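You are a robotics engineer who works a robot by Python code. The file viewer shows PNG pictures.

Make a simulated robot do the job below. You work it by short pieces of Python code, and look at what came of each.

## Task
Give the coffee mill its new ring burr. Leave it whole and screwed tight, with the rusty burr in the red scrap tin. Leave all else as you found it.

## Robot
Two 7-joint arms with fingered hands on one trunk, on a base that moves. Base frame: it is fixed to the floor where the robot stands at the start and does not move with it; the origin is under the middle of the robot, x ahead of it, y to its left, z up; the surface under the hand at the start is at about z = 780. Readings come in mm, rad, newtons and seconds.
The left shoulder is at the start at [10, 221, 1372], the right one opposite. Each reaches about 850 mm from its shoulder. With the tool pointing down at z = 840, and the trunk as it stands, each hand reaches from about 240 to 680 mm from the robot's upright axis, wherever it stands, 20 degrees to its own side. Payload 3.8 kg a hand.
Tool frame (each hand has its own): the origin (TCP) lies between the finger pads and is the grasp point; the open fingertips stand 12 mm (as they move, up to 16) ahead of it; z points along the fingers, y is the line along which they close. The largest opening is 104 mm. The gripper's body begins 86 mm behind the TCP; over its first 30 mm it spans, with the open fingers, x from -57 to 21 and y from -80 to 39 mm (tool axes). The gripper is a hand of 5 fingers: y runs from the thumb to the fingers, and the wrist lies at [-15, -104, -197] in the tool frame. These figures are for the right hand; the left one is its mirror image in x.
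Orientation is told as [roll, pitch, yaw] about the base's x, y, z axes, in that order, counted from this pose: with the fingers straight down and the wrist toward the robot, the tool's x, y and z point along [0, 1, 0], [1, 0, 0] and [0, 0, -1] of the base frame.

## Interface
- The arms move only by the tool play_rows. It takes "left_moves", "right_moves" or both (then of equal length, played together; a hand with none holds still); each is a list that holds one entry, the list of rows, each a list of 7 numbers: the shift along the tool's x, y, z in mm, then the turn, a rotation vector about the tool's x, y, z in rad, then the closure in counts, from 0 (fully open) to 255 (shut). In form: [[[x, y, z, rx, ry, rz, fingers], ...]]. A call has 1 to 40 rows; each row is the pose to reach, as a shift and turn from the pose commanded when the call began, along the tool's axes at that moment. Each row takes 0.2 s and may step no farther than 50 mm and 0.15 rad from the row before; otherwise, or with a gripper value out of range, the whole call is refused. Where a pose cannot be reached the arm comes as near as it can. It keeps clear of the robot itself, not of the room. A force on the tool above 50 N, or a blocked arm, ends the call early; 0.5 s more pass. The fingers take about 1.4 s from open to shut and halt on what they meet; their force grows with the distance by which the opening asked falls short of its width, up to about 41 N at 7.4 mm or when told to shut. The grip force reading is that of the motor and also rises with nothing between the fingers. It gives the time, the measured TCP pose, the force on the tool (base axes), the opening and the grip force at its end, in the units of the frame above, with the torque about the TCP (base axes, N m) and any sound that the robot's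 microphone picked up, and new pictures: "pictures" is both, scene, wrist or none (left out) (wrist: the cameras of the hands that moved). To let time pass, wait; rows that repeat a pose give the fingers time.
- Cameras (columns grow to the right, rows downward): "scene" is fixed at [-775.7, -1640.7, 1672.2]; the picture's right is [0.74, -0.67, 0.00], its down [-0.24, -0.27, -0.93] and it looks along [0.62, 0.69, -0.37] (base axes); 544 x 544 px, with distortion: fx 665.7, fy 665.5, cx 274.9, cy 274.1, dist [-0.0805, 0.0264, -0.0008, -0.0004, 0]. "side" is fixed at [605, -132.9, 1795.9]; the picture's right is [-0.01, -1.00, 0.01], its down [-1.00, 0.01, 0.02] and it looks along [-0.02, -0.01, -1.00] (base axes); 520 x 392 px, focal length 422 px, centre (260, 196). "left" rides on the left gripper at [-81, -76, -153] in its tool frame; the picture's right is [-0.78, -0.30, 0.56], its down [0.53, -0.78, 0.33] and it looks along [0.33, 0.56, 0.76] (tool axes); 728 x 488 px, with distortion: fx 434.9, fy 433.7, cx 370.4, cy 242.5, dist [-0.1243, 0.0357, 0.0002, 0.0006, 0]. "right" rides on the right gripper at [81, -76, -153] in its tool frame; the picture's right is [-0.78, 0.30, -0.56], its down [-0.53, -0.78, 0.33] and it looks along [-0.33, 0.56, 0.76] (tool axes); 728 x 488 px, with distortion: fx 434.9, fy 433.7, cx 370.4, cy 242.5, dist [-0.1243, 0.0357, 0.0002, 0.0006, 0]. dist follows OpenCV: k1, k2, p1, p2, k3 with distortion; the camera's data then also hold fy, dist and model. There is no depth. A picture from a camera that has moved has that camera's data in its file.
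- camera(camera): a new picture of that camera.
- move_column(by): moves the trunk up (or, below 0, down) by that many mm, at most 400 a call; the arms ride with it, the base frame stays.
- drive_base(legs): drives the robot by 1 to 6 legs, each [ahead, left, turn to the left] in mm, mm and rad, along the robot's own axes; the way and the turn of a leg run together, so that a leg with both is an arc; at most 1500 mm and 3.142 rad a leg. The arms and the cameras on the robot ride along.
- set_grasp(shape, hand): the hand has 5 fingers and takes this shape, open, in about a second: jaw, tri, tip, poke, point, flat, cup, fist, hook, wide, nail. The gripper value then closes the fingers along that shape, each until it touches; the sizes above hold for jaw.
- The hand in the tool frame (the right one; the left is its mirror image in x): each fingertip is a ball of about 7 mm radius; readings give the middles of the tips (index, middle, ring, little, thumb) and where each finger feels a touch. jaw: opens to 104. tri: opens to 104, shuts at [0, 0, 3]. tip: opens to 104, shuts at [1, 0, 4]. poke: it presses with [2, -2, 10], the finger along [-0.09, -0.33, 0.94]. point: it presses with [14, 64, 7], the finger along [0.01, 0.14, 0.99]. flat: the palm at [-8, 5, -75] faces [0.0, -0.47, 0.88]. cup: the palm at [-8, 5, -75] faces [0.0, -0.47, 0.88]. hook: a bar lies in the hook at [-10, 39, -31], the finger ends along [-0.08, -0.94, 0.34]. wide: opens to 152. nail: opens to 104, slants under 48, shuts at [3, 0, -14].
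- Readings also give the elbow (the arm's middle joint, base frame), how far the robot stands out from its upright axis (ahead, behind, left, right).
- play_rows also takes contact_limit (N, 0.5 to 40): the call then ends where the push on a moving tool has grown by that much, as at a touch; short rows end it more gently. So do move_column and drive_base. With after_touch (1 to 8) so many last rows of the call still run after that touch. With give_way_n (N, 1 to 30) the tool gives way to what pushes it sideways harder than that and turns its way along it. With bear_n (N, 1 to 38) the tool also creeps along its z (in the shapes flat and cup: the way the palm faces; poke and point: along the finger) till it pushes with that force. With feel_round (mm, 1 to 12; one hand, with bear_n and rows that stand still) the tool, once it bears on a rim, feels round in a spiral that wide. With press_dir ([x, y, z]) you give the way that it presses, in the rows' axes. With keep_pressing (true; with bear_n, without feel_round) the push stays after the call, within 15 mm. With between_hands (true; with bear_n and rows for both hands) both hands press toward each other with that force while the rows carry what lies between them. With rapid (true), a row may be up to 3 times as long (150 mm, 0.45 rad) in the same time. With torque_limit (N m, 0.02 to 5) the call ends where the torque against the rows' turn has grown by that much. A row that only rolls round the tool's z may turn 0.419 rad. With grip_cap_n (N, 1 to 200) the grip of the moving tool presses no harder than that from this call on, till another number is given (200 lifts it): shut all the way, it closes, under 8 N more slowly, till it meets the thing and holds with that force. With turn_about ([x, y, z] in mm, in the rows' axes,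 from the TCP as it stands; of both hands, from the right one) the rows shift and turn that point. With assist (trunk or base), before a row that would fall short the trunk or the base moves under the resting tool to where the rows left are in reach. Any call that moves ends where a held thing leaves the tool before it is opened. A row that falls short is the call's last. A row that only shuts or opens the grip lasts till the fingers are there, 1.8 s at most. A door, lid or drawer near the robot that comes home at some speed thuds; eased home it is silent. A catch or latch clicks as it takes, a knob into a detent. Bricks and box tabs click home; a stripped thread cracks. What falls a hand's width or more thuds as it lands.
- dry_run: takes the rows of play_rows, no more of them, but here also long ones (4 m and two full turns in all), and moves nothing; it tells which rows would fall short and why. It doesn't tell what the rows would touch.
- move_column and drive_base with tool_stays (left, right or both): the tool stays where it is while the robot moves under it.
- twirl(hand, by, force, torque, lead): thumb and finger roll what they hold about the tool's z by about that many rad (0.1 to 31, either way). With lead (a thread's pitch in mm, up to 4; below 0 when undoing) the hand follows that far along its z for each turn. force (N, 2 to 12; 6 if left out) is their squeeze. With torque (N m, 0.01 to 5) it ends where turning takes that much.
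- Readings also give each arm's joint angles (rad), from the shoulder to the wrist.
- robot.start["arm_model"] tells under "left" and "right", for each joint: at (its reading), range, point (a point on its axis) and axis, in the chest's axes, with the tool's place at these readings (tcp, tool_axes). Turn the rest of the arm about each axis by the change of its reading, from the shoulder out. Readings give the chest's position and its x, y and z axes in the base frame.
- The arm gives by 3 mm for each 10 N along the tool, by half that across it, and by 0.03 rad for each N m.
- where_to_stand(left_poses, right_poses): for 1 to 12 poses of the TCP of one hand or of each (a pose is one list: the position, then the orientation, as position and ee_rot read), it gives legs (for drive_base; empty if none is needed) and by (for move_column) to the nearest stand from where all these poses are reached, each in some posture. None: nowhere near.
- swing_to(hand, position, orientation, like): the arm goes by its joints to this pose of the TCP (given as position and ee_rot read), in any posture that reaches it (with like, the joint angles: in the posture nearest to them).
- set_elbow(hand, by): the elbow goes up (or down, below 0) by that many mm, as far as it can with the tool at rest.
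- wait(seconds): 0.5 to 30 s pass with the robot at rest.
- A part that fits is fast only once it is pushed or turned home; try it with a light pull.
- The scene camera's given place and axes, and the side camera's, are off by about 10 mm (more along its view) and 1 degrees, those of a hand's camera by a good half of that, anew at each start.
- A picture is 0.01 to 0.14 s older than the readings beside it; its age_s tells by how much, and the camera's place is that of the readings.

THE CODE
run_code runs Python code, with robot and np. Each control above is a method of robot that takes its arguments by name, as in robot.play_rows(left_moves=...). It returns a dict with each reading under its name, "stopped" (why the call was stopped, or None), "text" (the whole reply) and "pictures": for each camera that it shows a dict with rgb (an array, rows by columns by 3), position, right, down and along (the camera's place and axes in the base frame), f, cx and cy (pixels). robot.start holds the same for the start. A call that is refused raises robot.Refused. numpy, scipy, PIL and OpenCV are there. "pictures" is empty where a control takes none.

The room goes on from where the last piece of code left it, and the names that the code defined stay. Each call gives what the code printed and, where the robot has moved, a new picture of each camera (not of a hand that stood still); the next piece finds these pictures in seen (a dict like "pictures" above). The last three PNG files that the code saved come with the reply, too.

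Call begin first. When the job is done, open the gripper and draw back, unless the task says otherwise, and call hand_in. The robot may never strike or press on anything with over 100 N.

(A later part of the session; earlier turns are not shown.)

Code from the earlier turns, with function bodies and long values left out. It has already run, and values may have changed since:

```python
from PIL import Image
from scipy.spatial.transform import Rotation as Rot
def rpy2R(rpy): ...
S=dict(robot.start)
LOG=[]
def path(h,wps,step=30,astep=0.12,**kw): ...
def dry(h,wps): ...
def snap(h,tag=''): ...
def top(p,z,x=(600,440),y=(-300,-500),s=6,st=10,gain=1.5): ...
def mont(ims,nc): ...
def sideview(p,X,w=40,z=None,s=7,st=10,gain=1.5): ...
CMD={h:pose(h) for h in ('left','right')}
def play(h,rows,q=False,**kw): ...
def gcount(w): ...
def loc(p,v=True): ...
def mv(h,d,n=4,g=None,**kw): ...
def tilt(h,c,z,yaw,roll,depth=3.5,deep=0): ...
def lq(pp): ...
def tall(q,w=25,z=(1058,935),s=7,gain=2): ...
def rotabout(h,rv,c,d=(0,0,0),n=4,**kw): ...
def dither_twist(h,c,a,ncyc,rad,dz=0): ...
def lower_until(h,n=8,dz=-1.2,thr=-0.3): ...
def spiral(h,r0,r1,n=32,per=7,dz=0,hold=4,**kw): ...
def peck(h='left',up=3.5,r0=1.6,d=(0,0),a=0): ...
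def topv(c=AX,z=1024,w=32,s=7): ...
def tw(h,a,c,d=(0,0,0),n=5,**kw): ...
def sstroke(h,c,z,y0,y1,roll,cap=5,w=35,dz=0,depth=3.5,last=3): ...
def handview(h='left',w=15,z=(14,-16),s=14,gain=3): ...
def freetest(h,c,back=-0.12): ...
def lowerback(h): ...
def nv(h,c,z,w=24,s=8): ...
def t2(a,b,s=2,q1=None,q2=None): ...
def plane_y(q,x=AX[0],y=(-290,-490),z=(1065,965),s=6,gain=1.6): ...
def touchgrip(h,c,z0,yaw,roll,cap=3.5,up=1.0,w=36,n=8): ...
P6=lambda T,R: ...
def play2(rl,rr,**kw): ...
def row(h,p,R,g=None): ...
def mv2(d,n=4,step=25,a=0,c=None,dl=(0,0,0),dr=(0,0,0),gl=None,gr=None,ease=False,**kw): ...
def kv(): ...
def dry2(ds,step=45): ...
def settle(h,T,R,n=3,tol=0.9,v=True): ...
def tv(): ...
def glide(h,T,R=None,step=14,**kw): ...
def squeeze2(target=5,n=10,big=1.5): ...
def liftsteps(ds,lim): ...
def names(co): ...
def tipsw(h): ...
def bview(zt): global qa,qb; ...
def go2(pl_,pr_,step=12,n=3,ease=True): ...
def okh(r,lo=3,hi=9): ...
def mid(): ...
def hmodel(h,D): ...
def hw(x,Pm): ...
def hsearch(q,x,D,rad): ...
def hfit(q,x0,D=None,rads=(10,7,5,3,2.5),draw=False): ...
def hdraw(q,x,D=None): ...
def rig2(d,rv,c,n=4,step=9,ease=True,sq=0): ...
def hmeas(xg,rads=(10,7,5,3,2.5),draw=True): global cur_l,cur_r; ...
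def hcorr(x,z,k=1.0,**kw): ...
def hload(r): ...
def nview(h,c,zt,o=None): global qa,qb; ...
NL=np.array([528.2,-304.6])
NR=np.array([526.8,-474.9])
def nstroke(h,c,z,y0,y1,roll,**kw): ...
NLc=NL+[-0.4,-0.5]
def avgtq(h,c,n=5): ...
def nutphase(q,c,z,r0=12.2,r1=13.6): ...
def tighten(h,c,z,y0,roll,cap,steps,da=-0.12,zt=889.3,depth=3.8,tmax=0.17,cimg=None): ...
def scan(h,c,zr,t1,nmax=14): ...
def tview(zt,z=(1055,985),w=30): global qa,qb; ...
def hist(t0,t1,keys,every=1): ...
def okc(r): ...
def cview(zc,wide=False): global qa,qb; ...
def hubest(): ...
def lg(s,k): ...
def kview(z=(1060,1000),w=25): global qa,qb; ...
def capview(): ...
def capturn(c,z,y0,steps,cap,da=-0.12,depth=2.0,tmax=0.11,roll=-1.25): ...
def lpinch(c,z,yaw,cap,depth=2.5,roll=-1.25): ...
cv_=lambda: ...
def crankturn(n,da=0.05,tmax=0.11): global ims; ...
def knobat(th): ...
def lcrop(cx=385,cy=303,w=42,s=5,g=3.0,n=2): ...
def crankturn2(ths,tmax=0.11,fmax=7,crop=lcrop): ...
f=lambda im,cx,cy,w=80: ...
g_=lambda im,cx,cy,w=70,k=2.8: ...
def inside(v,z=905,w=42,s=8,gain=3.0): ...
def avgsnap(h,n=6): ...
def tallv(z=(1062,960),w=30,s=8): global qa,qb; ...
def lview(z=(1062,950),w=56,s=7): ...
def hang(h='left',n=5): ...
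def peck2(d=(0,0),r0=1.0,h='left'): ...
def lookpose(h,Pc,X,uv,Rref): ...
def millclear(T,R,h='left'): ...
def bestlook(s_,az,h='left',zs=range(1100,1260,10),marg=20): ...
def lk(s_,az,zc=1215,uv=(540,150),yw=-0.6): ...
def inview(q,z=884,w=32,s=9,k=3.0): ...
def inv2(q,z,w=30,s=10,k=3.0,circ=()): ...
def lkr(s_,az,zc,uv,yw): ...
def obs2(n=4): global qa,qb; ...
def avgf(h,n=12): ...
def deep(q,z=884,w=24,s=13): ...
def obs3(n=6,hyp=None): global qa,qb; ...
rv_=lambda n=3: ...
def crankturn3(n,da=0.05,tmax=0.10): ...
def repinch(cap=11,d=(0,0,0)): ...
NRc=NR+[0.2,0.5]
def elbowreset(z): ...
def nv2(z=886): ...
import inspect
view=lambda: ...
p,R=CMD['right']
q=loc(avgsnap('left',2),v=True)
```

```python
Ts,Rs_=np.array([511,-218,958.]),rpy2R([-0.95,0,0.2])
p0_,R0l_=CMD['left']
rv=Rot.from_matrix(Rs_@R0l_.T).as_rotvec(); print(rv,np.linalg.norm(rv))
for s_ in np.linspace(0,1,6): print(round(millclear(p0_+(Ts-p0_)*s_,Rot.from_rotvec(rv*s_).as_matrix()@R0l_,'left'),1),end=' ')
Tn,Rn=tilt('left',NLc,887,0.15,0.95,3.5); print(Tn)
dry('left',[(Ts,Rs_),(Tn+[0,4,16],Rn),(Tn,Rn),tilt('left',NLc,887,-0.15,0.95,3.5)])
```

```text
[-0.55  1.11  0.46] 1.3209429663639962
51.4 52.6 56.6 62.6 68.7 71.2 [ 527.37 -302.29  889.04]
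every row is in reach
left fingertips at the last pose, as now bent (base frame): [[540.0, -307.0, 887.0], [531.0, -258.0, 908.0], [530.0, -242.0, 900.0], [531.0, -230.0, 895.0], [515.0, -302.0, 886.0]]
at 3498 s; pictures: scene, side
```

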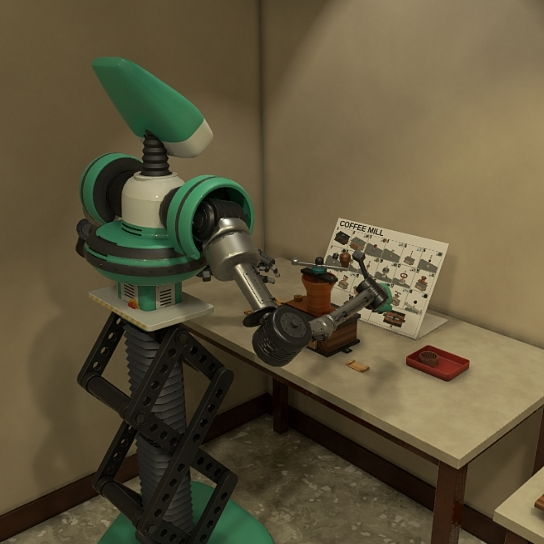

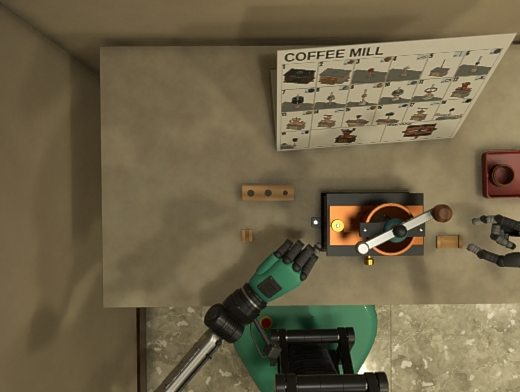

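```python
glide('left',Ts,Rs_)
play('left',[[0,0,0,0,0,0,gcount(36)]]*3,q=True)
glide('left',Tn+[-6,40,42],Rn,step=12)
glide('left',Tn+[0,4,18],Rn,step=8,contact_limit=5)
def nvl(z=889.3):
    q=loc(avgsnap('left',2),v=True)
    Image.fromarray(top(q,z,(NLc[0]+33,NLc[0]-33),(NLc[1]+30,NLc[1]-30),11,st=5)).save('/tmp/a.png')
nvl(); print(tipsw('left').round(1))
```

```text
p [509.9, -217.9, 957.3] Fm [0.16, -0.03, -0.07] gap 10.1 
  p [522.9, -263.1, 930.3] Fm [0.33, 0.05, -0.02] gap 34.0 
  p [527.1, -298.4, 906.2] Fm [-0.21, 0.23, 0.52] gap 34.0 
left n 2569 E [ 0.17 -0.39 -0.1 ] rot [-0.6   0.72 -1.34] tcp [ 526.93 -298.01  906.3 ]
[[ 552.8 -297.5  903.9]
 [ 516.6 -256.1  925.7]
 [ 510.9 -241.7  918.2]
 [ 508.6 -229.3  912.5]
 [ 501.6 -304.7  904.1]]
at 3508 s; pictures: scene, left, side, a.png
```

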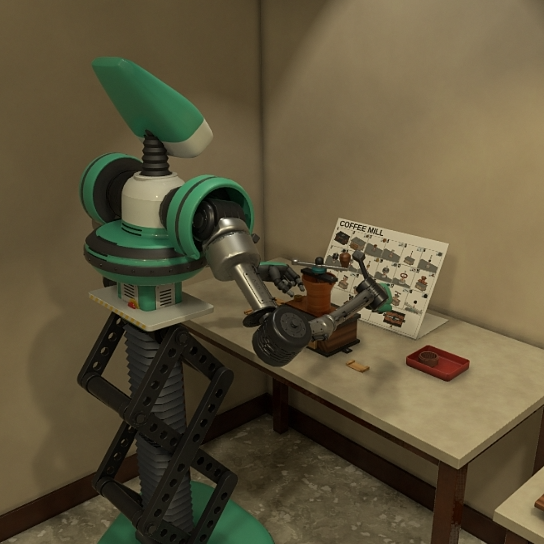

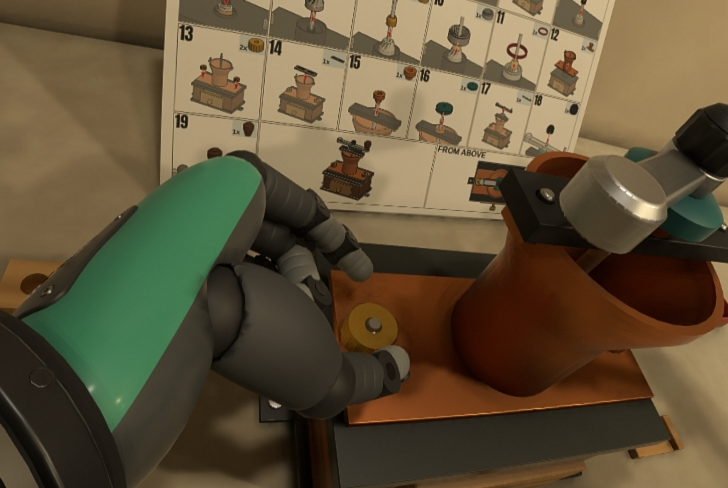

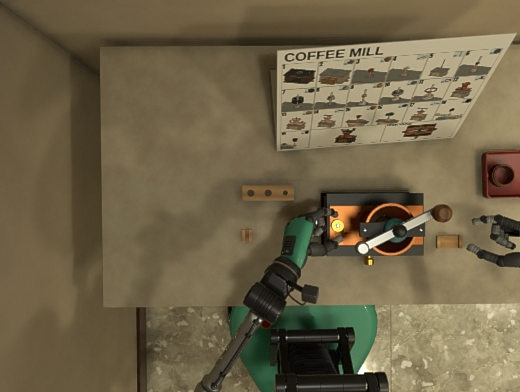

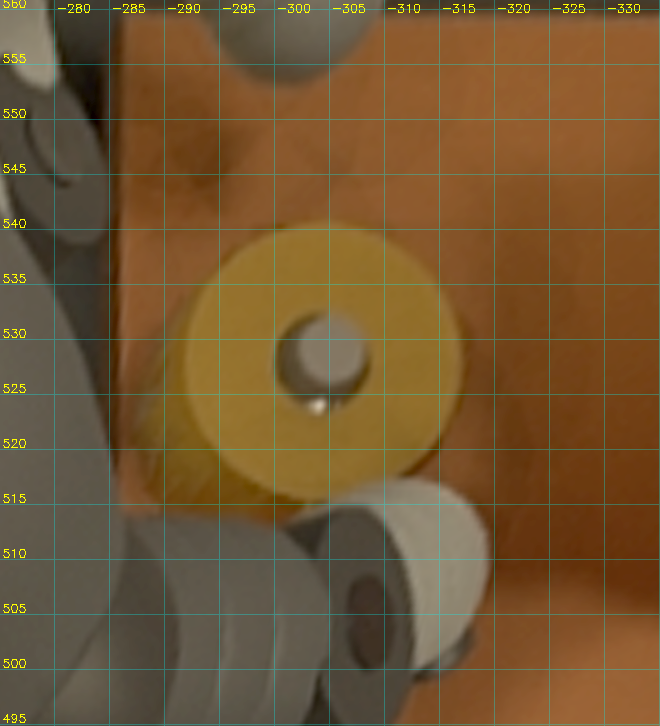

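```python
NL2=np.array([528.2,-304.8])
Tn,Rn=tilt('left',NL2,886.7,0.15,0.95,3.5)
glide('left',Tn+[0,1,4],Rn,step=5,contact_limit=4)
settle('left',Tn,Rn,tol=0.7)
nvl(886); print(tipsw('left').round(1))
```

```text
p [529.1, -299.5, 892.8] Fm [0.15, 0.16, -0.07] gap 34.0 
t=3512.1 left p=[527.2, -301.4, 888.6] rot=[-0.95, -0.002, 0.15] F=[-0.4, 0.0, 4.0] M=[-0.03, 0.07, -0.01] gap=36.0 gf=0.0 stop=None
left n 2416 E [ 0.46 -0.53  0.66] rot [-0.05  0.74 -0.87] tcp [ 526.74 -300.87  887.94]
[[ 552.9 -300.4  886.3]
 [ 516.4 -259.2  908.1]
 [ 510.7 -244.7  900.7]
 [ 508.4 -232.4  894.9]
 [ 502.3 -308.4  887.4]]
at 3512 s; pictures: scene, left, side, a.png
```

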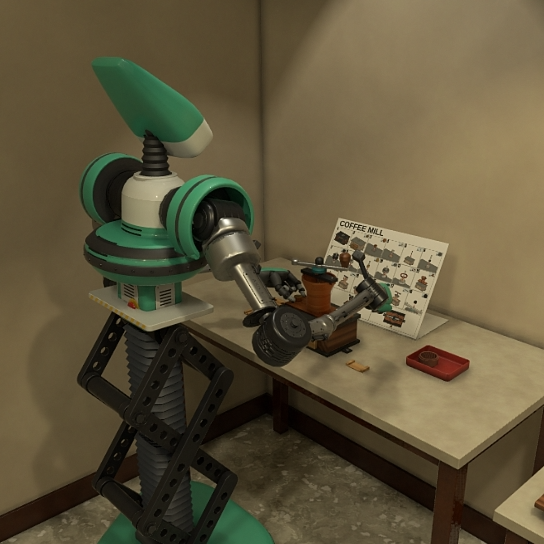

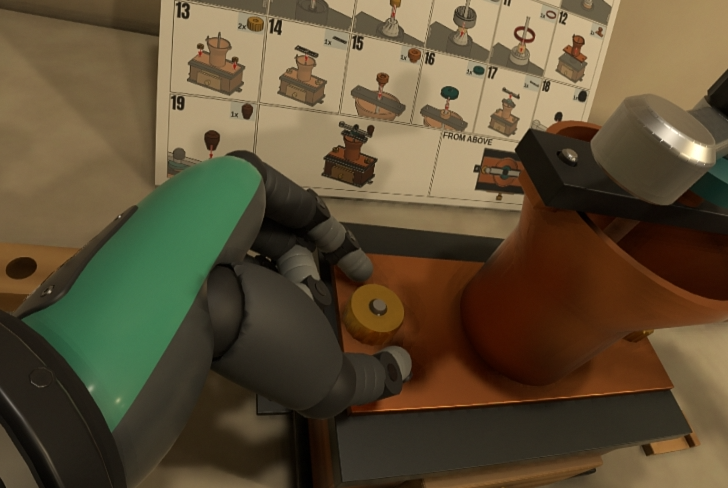

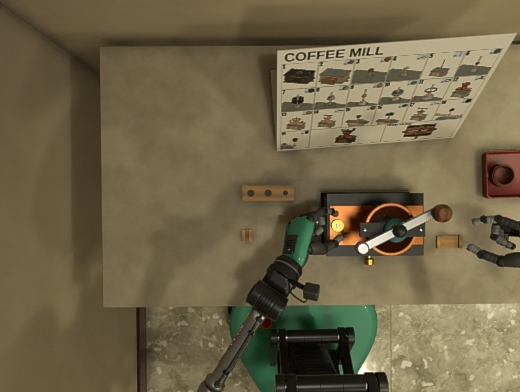

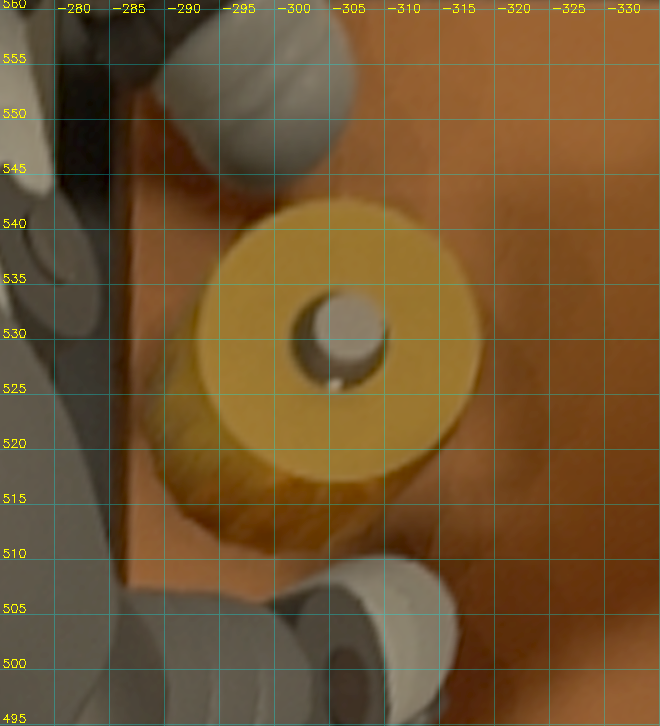

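```python
r=mv('left',[1.0,-0.4,1.2],n=4)
r=mv('left',[0,0,0],g=gcount(14),grip_cap_n=15,n=6); print(r.get('left_touch'))
print('tq0 %.3f'%avgtq('left',NL2))
nvl(886); print(tipsw('left').round(1))
```

```text
d [ 1.  -0.4  1.2] p [527.7, -301.9, 888.8] Fm [-0.33, 0.21, 2.6] M [-0.01, 0.06, -0.03] gap 37.6 0.1 
  d [0 0 0] p [527.8, -301.4, 888.5] Fm [0.18, 0.08, 0.84] M [-0.02, 0.03, 0.0] gap 23.6 6.8 
[[0.1, 13.0, 3.9], None, None, None, [-1.1, -14.5, 3.0]]
tq0 0.001
left n 2390 E [ 0.66 -0.43  0.3 ] rot [-1.03  1.56 -1.96] tcp [ 527.14 -300.97  888.2 ]
[[ 544.5 -301.9  886.2]
 [ 517.9 -248.8  916.2]
 [ 512.8 -235.3  905.9]
 [ 510.4 -225.7  900. ]
 [ 509.5 -306.7  887.4]]
at 3517 s; pictures: scene, left, side, a.png
```

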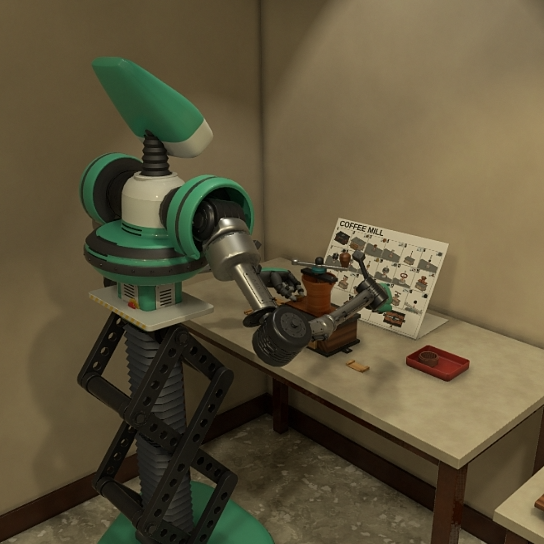

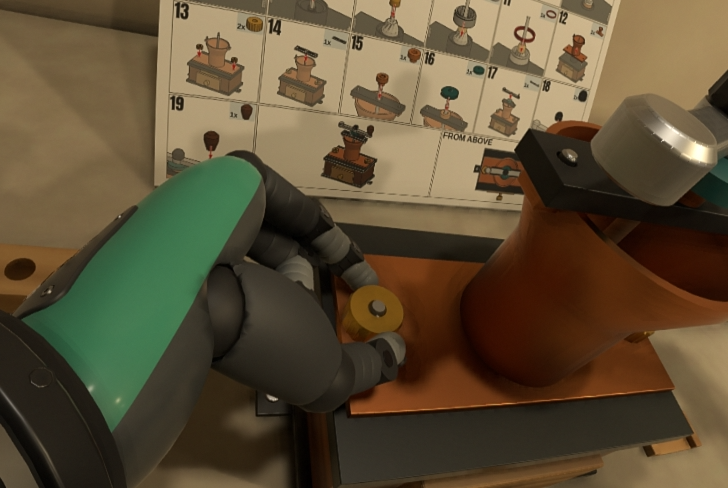

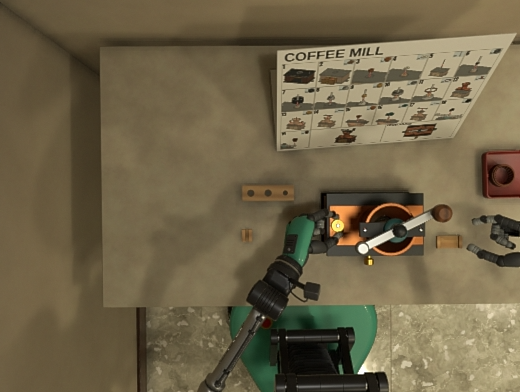

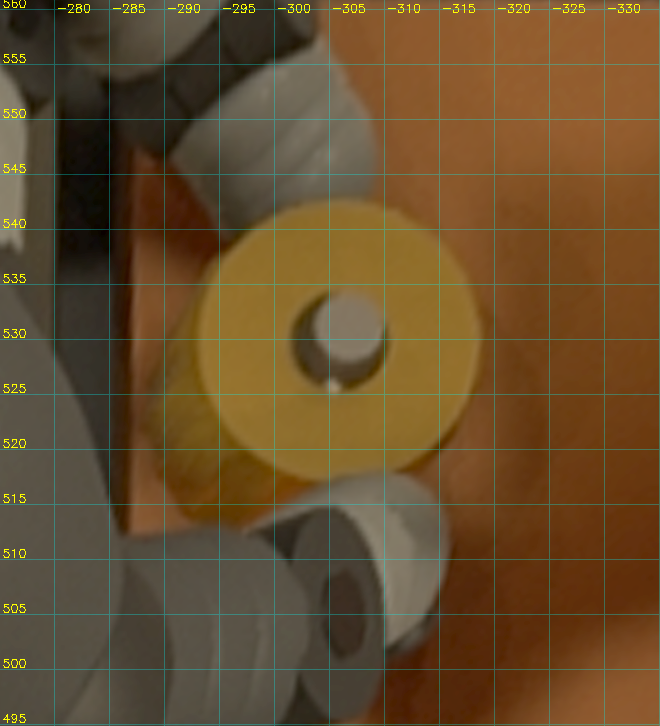

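```python
ims=[]
view=lambda: top(loc(snap('left'),v=False),889.3,(NL2[0]+18,NL2[0]-18),(NL2[1]+18,NL2[1]-18),10,st=500)
ims.append(view())
for i in range(3):
    r=tw('left',-0.1,NL2); tq=avgtq('left',NL2); print('  tq %.3f'%tq); ims.append(view())
    t=r.get('left_touch'); Fm=r.get('left_mean force')
    if r['stopped'] or tq>0.15 or np.linalg.norm(Fm)>4.5 or S['left_finger_gap']<17 or (t and t[0] and t[4] and max(t[0][2],t[4][2])>6): break
Image.fromarray(mont(ims,4)).save('/tmp/b.png')
```

```text
yaw 0.06 z 888.6 tz 0.120 Fm [0.82, 1.38, 0.71] oth [-0.03, -0.36, -0.07] gap 23.6 7.1 [[0.7, 13.2, 4.8], [-0.9, -13.6, 1.7]] 
  tq 0.093
yaw -0.04 z 888.1 tz 0.089 Fm [0.99, -1.18, 0.93] oth [-0.12, 0.01, -0.21] gap 24.9 13.2 [[0.2, 13.5, 2.6], [0.2, -13.9, 2.0]] 
  tq 0.052
yaw -0.15 z 888.1 tz 0.116 Fm [0.97, -3.8, 1.08] oth [-0.03, -0.16, -0.19] gap 23.4 15.2 [[1.2, 12.8, 4.1], [-0.7, -14.1, 2.3]] 
  tq 0.126
at 3527 s; pictures: scene, left, side, b.png
```

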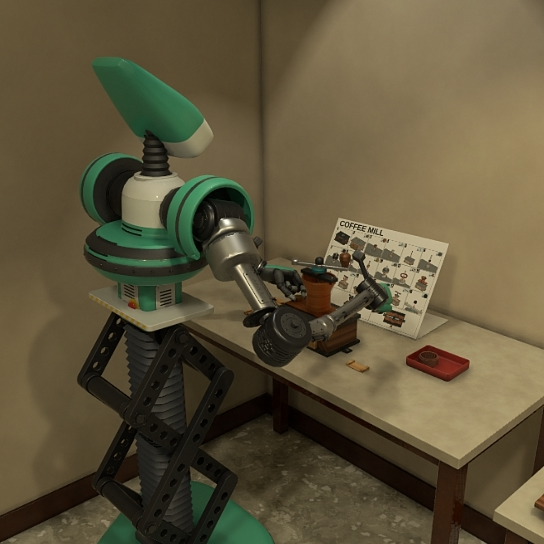

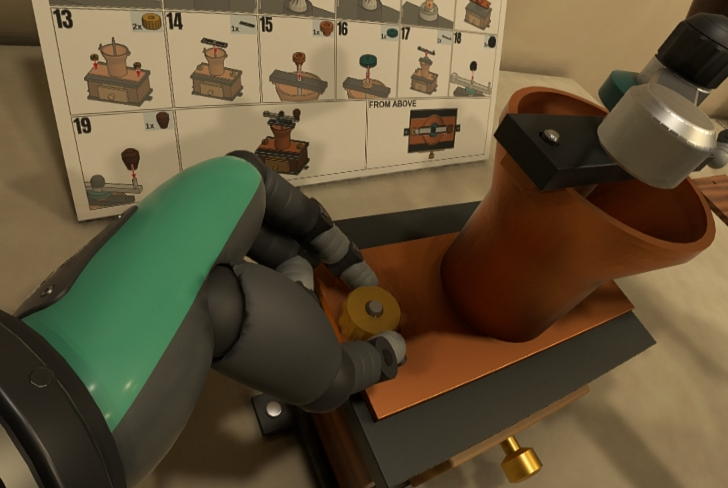

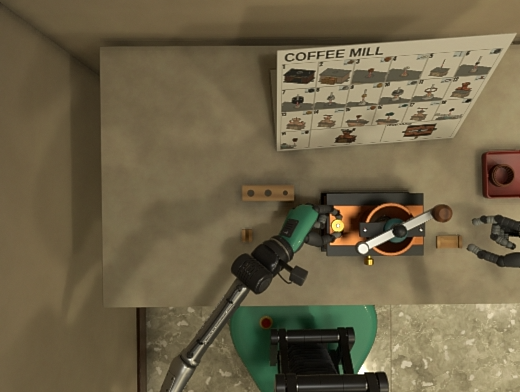

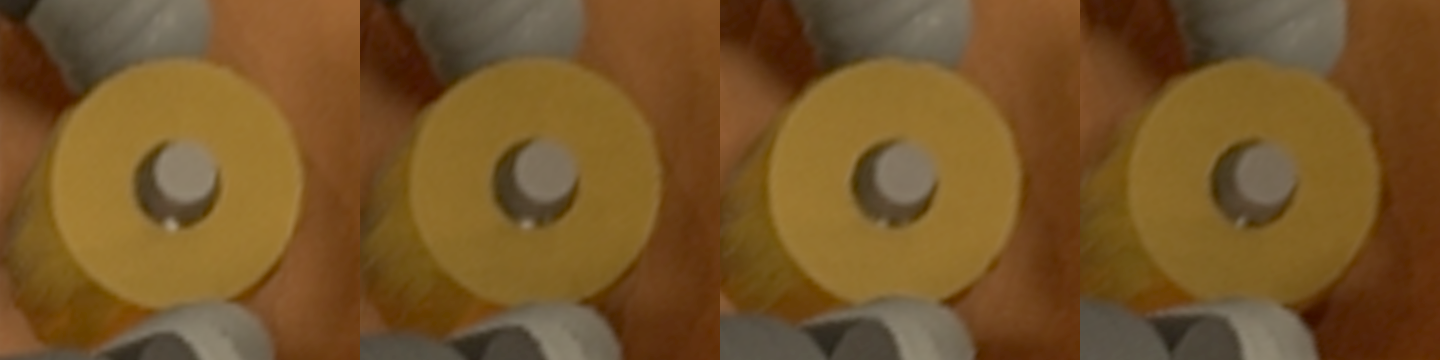

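```python
r=mv('left',[0.15,-0.7,0.1],n=4); print(r.get('left_touch'),'tq %.3f'%avgtq('left',NL2))
for i in range(2):
    r=tw('left',-0.08,NL2); tq=avgtq('left',NL2); print('  tq %.3f'%tq); ims.append(view())
    t=r.get('left_touch'); Fm=r.get('left_mean force')
    if r['stopped'] or tq>0.16 or np.linalg.norm(Fm)>4.5 or S['left_finger_gap']<17 or (t and t[0] and t[4] and max(t[0][2],t[4][2])>6): break
Image.fromarray(mont(ims,3)).save('/tmp/b.png')
```

```text
d [ 0.15 -0.7   0.1 ] p [529.6, -304.5, 888.7] Fm [-0.6, -2.99, 1.64] M [-0.03, -0.04, 0.13] gap 23.4 15.1 
[[0.3, 13.5, 3.3], None, None, None, [0.2, -15.7, 2.0]] tq 0.121
yaw -0.23 z 888.0 tz 0.130 Fm [-0.19, -3.68, 1.76] oth [0.16, -0.15, 0.11] gap 23.2 14.8 [[0.3, 11.9, 2.3], [-0.4, -14.9, 3.3]] 
  tq 0.110
yaw -0.30 z 888.6 tz 0.138 Fm [-1.62, -1.42, 1.9] oth [-0.26, -0.04, -0.41] gap 22.9 15.2 [[0.1, 12.3, 3.6], [-0.4, -15.0, 4.2]] 
  tq 0.125
at 3536 s; pictures: scene, left, side, b.png
```

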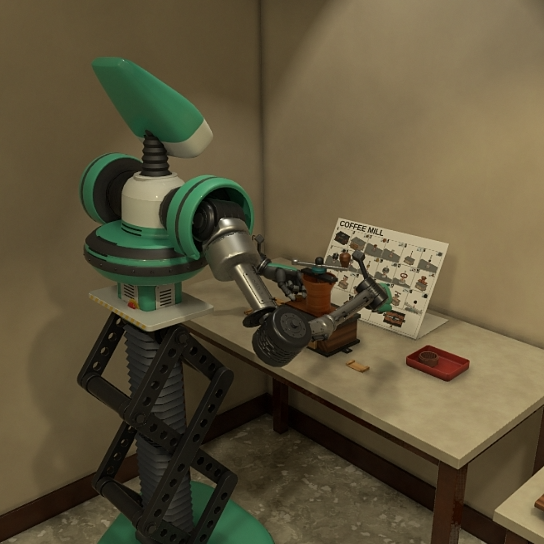

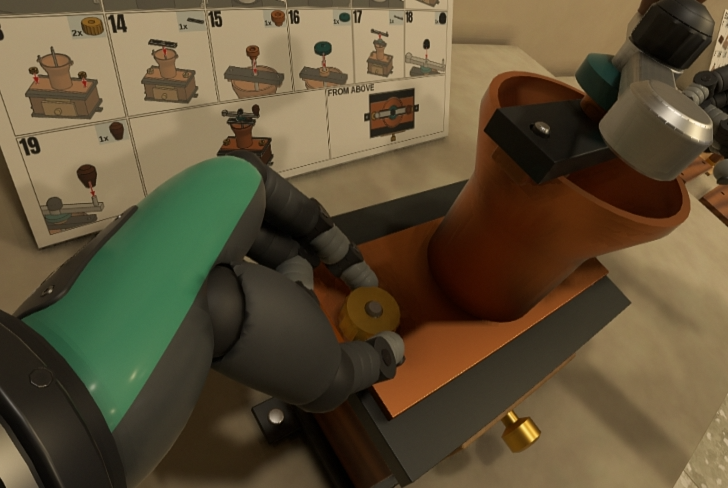

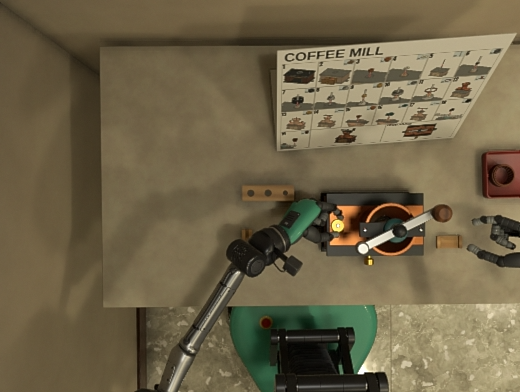

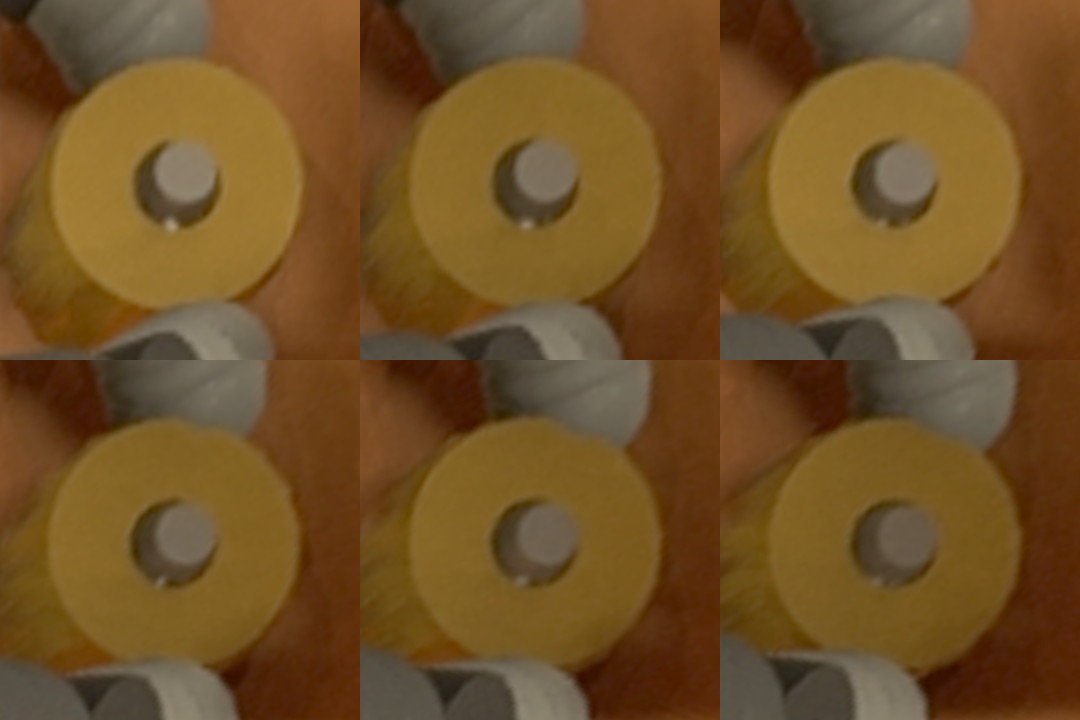

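```python
r=mv('left',[0,0,0],g=gcount(35),n=4); print(r.get('left_touch'))
To,Ro=np.array([487.5,-540,946.]),rpy2R([0,-0.95,0.85])
p0_,Rr0_=CMD['right']; rv=Rot.from_matrix(Ro@Rr0_.T).as_rotvec()
print([round(millclear(p0_+(To-p0_)*s_,Rot.from_rotvec(rv*s_).as_matrix()@Rr0_,'right'),1) for s_ in np.linspace(0,1,6)])
dry('right',[(To,Ro)])
```

```text
d [0 0 0] p [529.9, -304.3, 888.6] Fm [-0.46, -0.38, 1.28] M [0.01, 0.02, 0.01] gap 30.8 0.0 
[[5.4, 26.0, 11.6], None, None, None, [5.5, -29.3, 12.2]]
[np.float64(70.8), np.float64(68.9), np.float64(63.5), np.float64(58.1), np.float64(54.6), np.float64(52.8)]
every row is in reach
right fingertips at the last pose, as now bent (base frame): [[499.0, -527.0, 965.0], [467.0, -577.0, 971.0], [473.0, -594.0, 974.0], [479.0, -606.0, 977.0], [479.0, -550.0, 924.0]]
at 3538 s; pictures: scene, left, side
```

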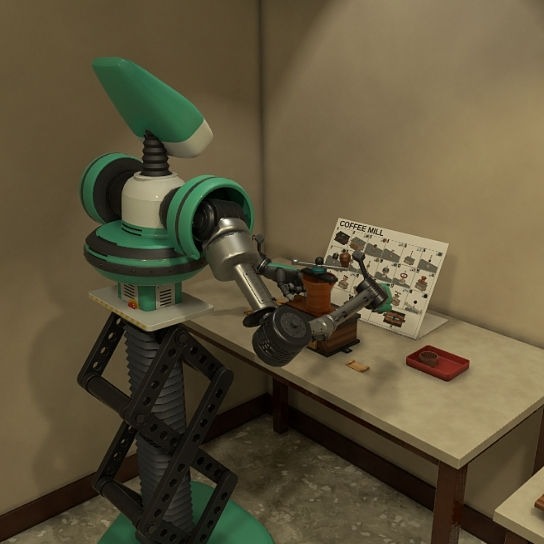

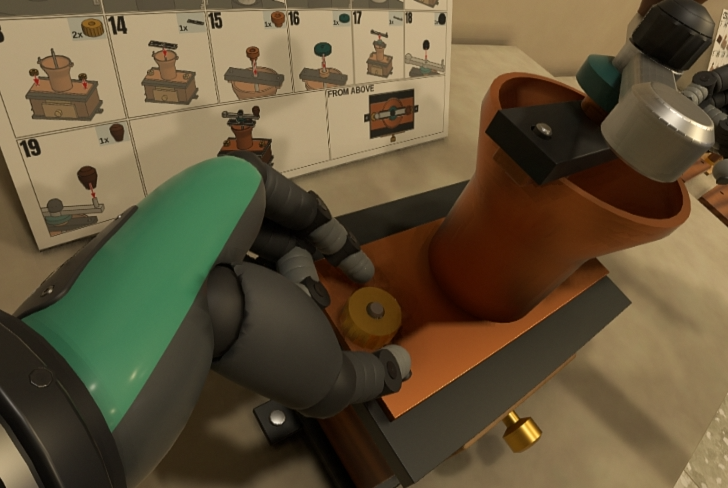

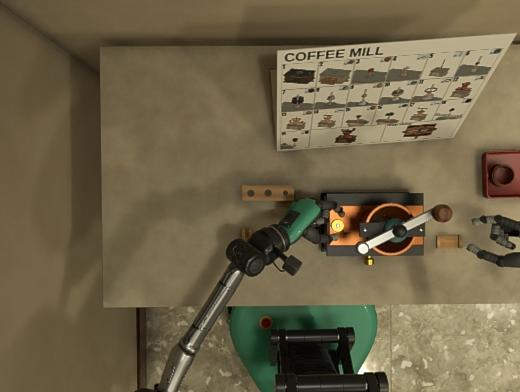

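```python
r=mv('left',[0,0,3],n=3)
glide('right',To,Ro)
print(S['right_elbow'],S['left_position'],S['chest position'])
def lside():
    q=loc(avgsnap('right',4),v=False); return sideview(q,[NL2[0],NL2[1],885],22,z=(900,868),s=16,st=5,gain=2.2)
L0=lside(); Image.fromarray(L0).save('/tmp/a.png')
```

```text
d [0 0 3] p [530.1, -303.6, 892.2] Fm [-0.21, -0.17, 0.01] M [0.0, 0.0, 0.0] gap 37.0 0.1 
  p [488.4, -539.1, 946.6] Fm [0.02, -0.1, -0.01] gap 36.5 
[34.1, -629.4, 990.2] [530.1, -303.6, 892.1] [32.4, -298.0, 1258.6]
at 3544 s; pictures: scene, right, left, side, a.png
```

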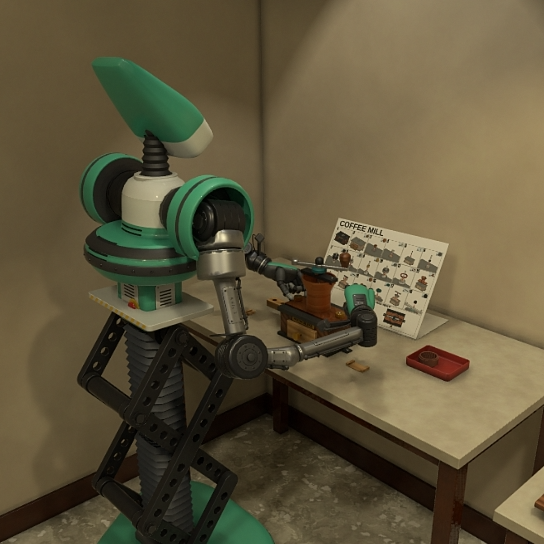

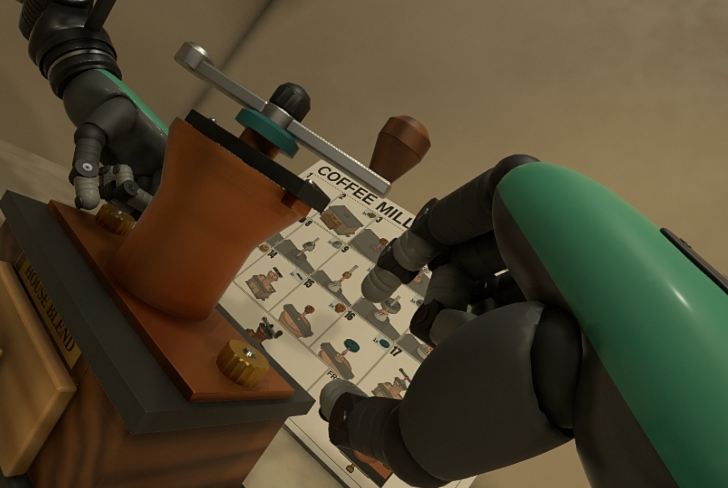

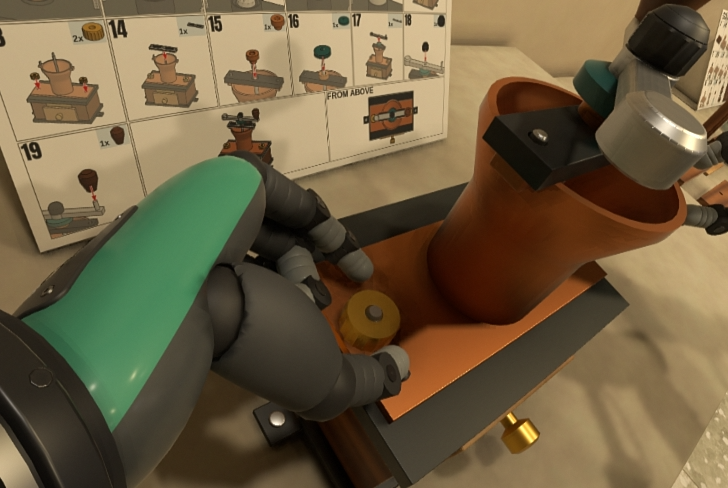

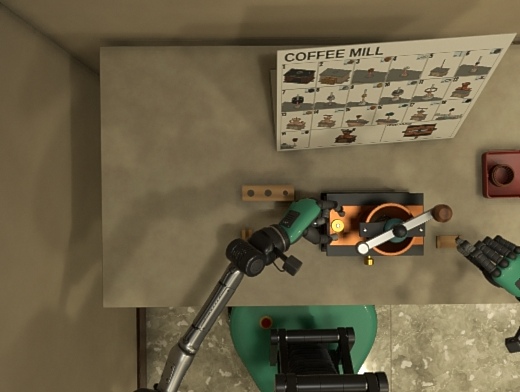

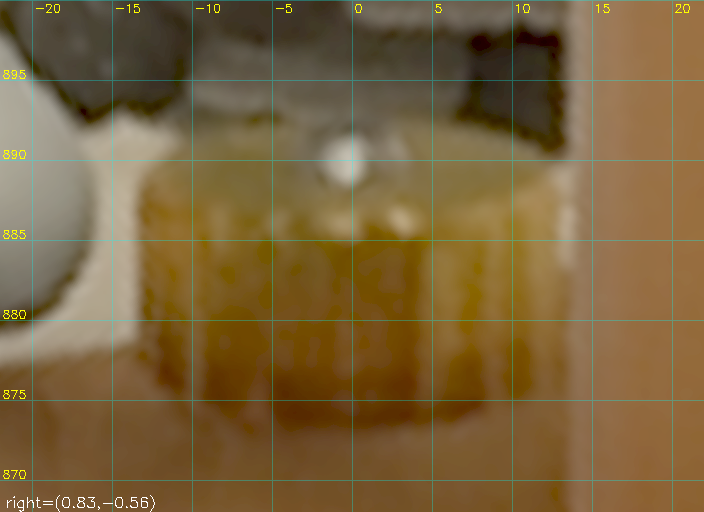

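```python
NL3=np.array([528.3,-305.3])
Tn,Rn=tilt('left',NL3,887.2,0.1,0.95,3.5)
path('left',[tilt('left',NL3,890.5,y,0.95,3.5) for y in (-0.2,-0.1,0.0,0.1)],astep=0.149,q=True)
settle('left',Tn,Rn,tol=0.7)
r=mv('left',[0,0,0],g=gcount(14),grip_cap_n=17,n=6); print(r.get('left_touch'))
print('tq0 %.3f'%avgtq('left',NL2))
Ls_=[L0,lside()]
for i in range(4):
    r=tw('left',-0.09,NL3); tq=avgtq('left',NL2); print('  tq %.3f'%tq); Ls_.append(lside())
    t=r.get('left_touch'); Fm=r.get('left_mean force')
    if r['stopped'] or tq>0.17 or np.linalg.norm(Fm)>5 or S['left_finger_gap']<17 or (t and t[0] and t[4] and max(t[0][2],t[4][2])>6): break
Image.fromarray(mont([x[150:480] for x in Ls_],2)).save('/tmp/b.png')
```

```text
t=3546.3 left p=[527.8, -302.3, 888.8] rot=[-0.951, 0.002, 0.095] F=[-0.6, -0.3, 0.3] M=[-0.04, 0.01, -0.02] gap=36.4 gf=0.1 stop=None
  d [0 0 0] p [528.0, -302.5, 888.8] Fm [0.39, -0.27, 0.19] M [0.01, -0.02, 0.01] gap 21.4 17.3 
[[0.0, 13.6, 4.5], None, None, None, [0.0, -12.6, 2.7]]
tq0 0.030
yaw 0.02 z 889.5 tz 0.121 Fm [-0.15, 0.64, -0.05] oth [0.29, 0.15, -0.07] gap 21.5 16.7 [[0.1, 13.0, 3.8], [-0.2, -13.4, 2.5]] 
  tq 0.135
yaw -0.07 z 889.1 tz 0.162 Fm [-0.35, -0.04, 0.25] oth [0.25, -0.08, 0.08] gap 19.7 16.5 [[-1.1, 12.8, 3.5], [-0.7, -14.1, 1.4]] 
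  tq 0.172
at 3557 s; pictures: scene, left, side, b.png
```

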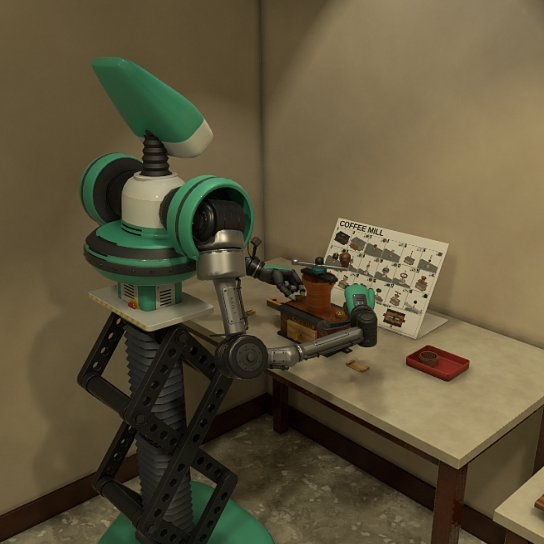

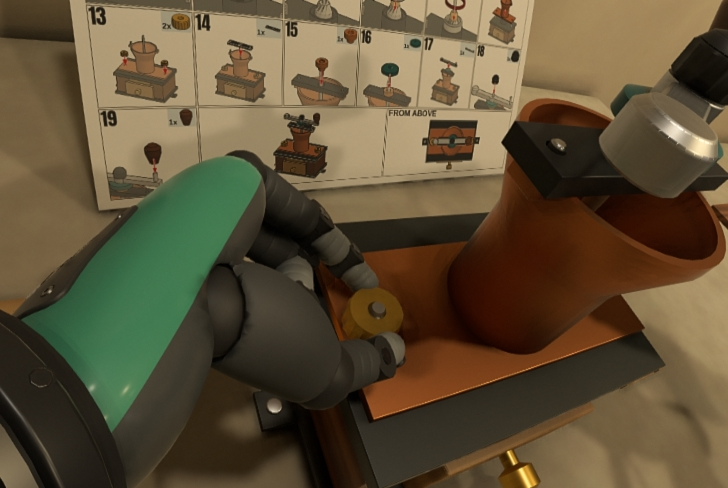

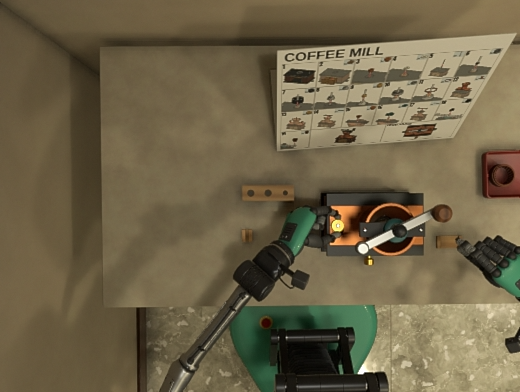

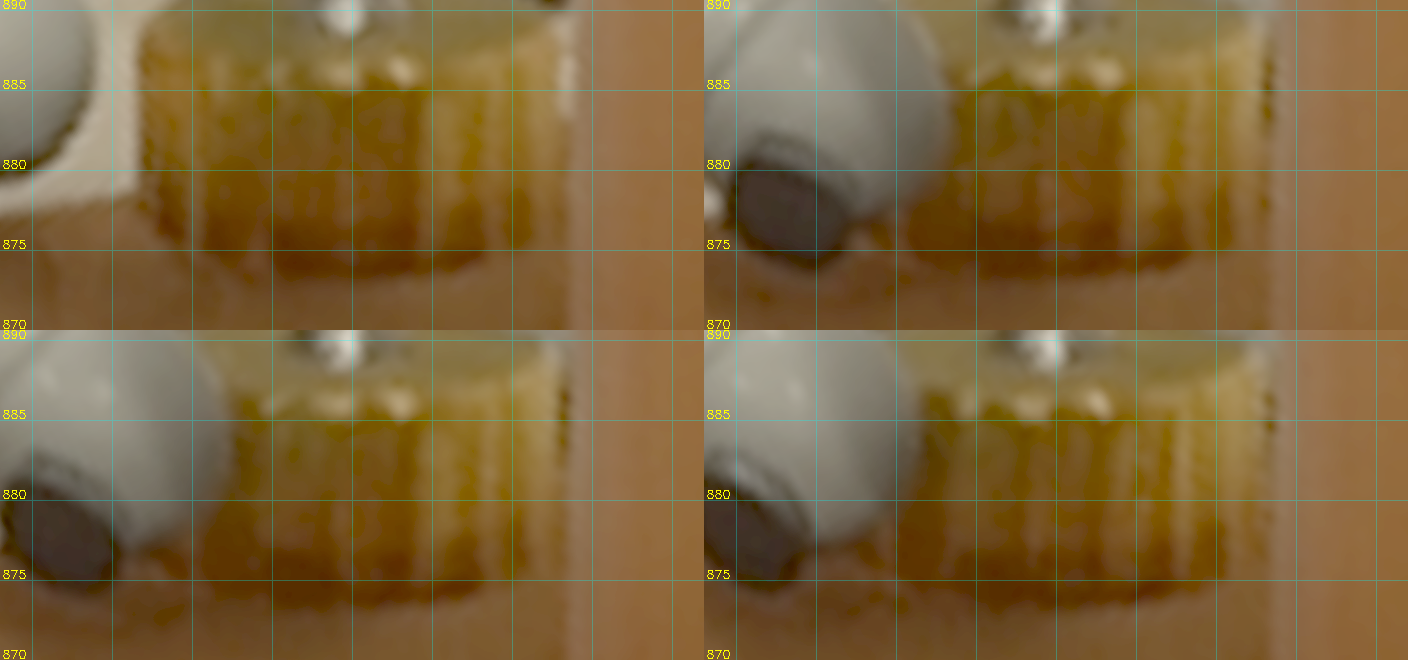

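```python
print(len(LOG))
for s in LOG:
    if isinstance(s,str) and ('rolled' in s or 'heard' in s):
        t_=lg(s,'time_s') if 'time_s' in s else None
        ls=[l for l in s.split('\n') if 'rolled' in l or 'heard' in l]
        print(t_,ls)
```

```text
3379
104.1 ['fingers rolled: -3.107']
1434.7 ['heard: pop']
1463.8 ['heard: snap']
at 3557 s; pictures: none, as the robot has not moved
```

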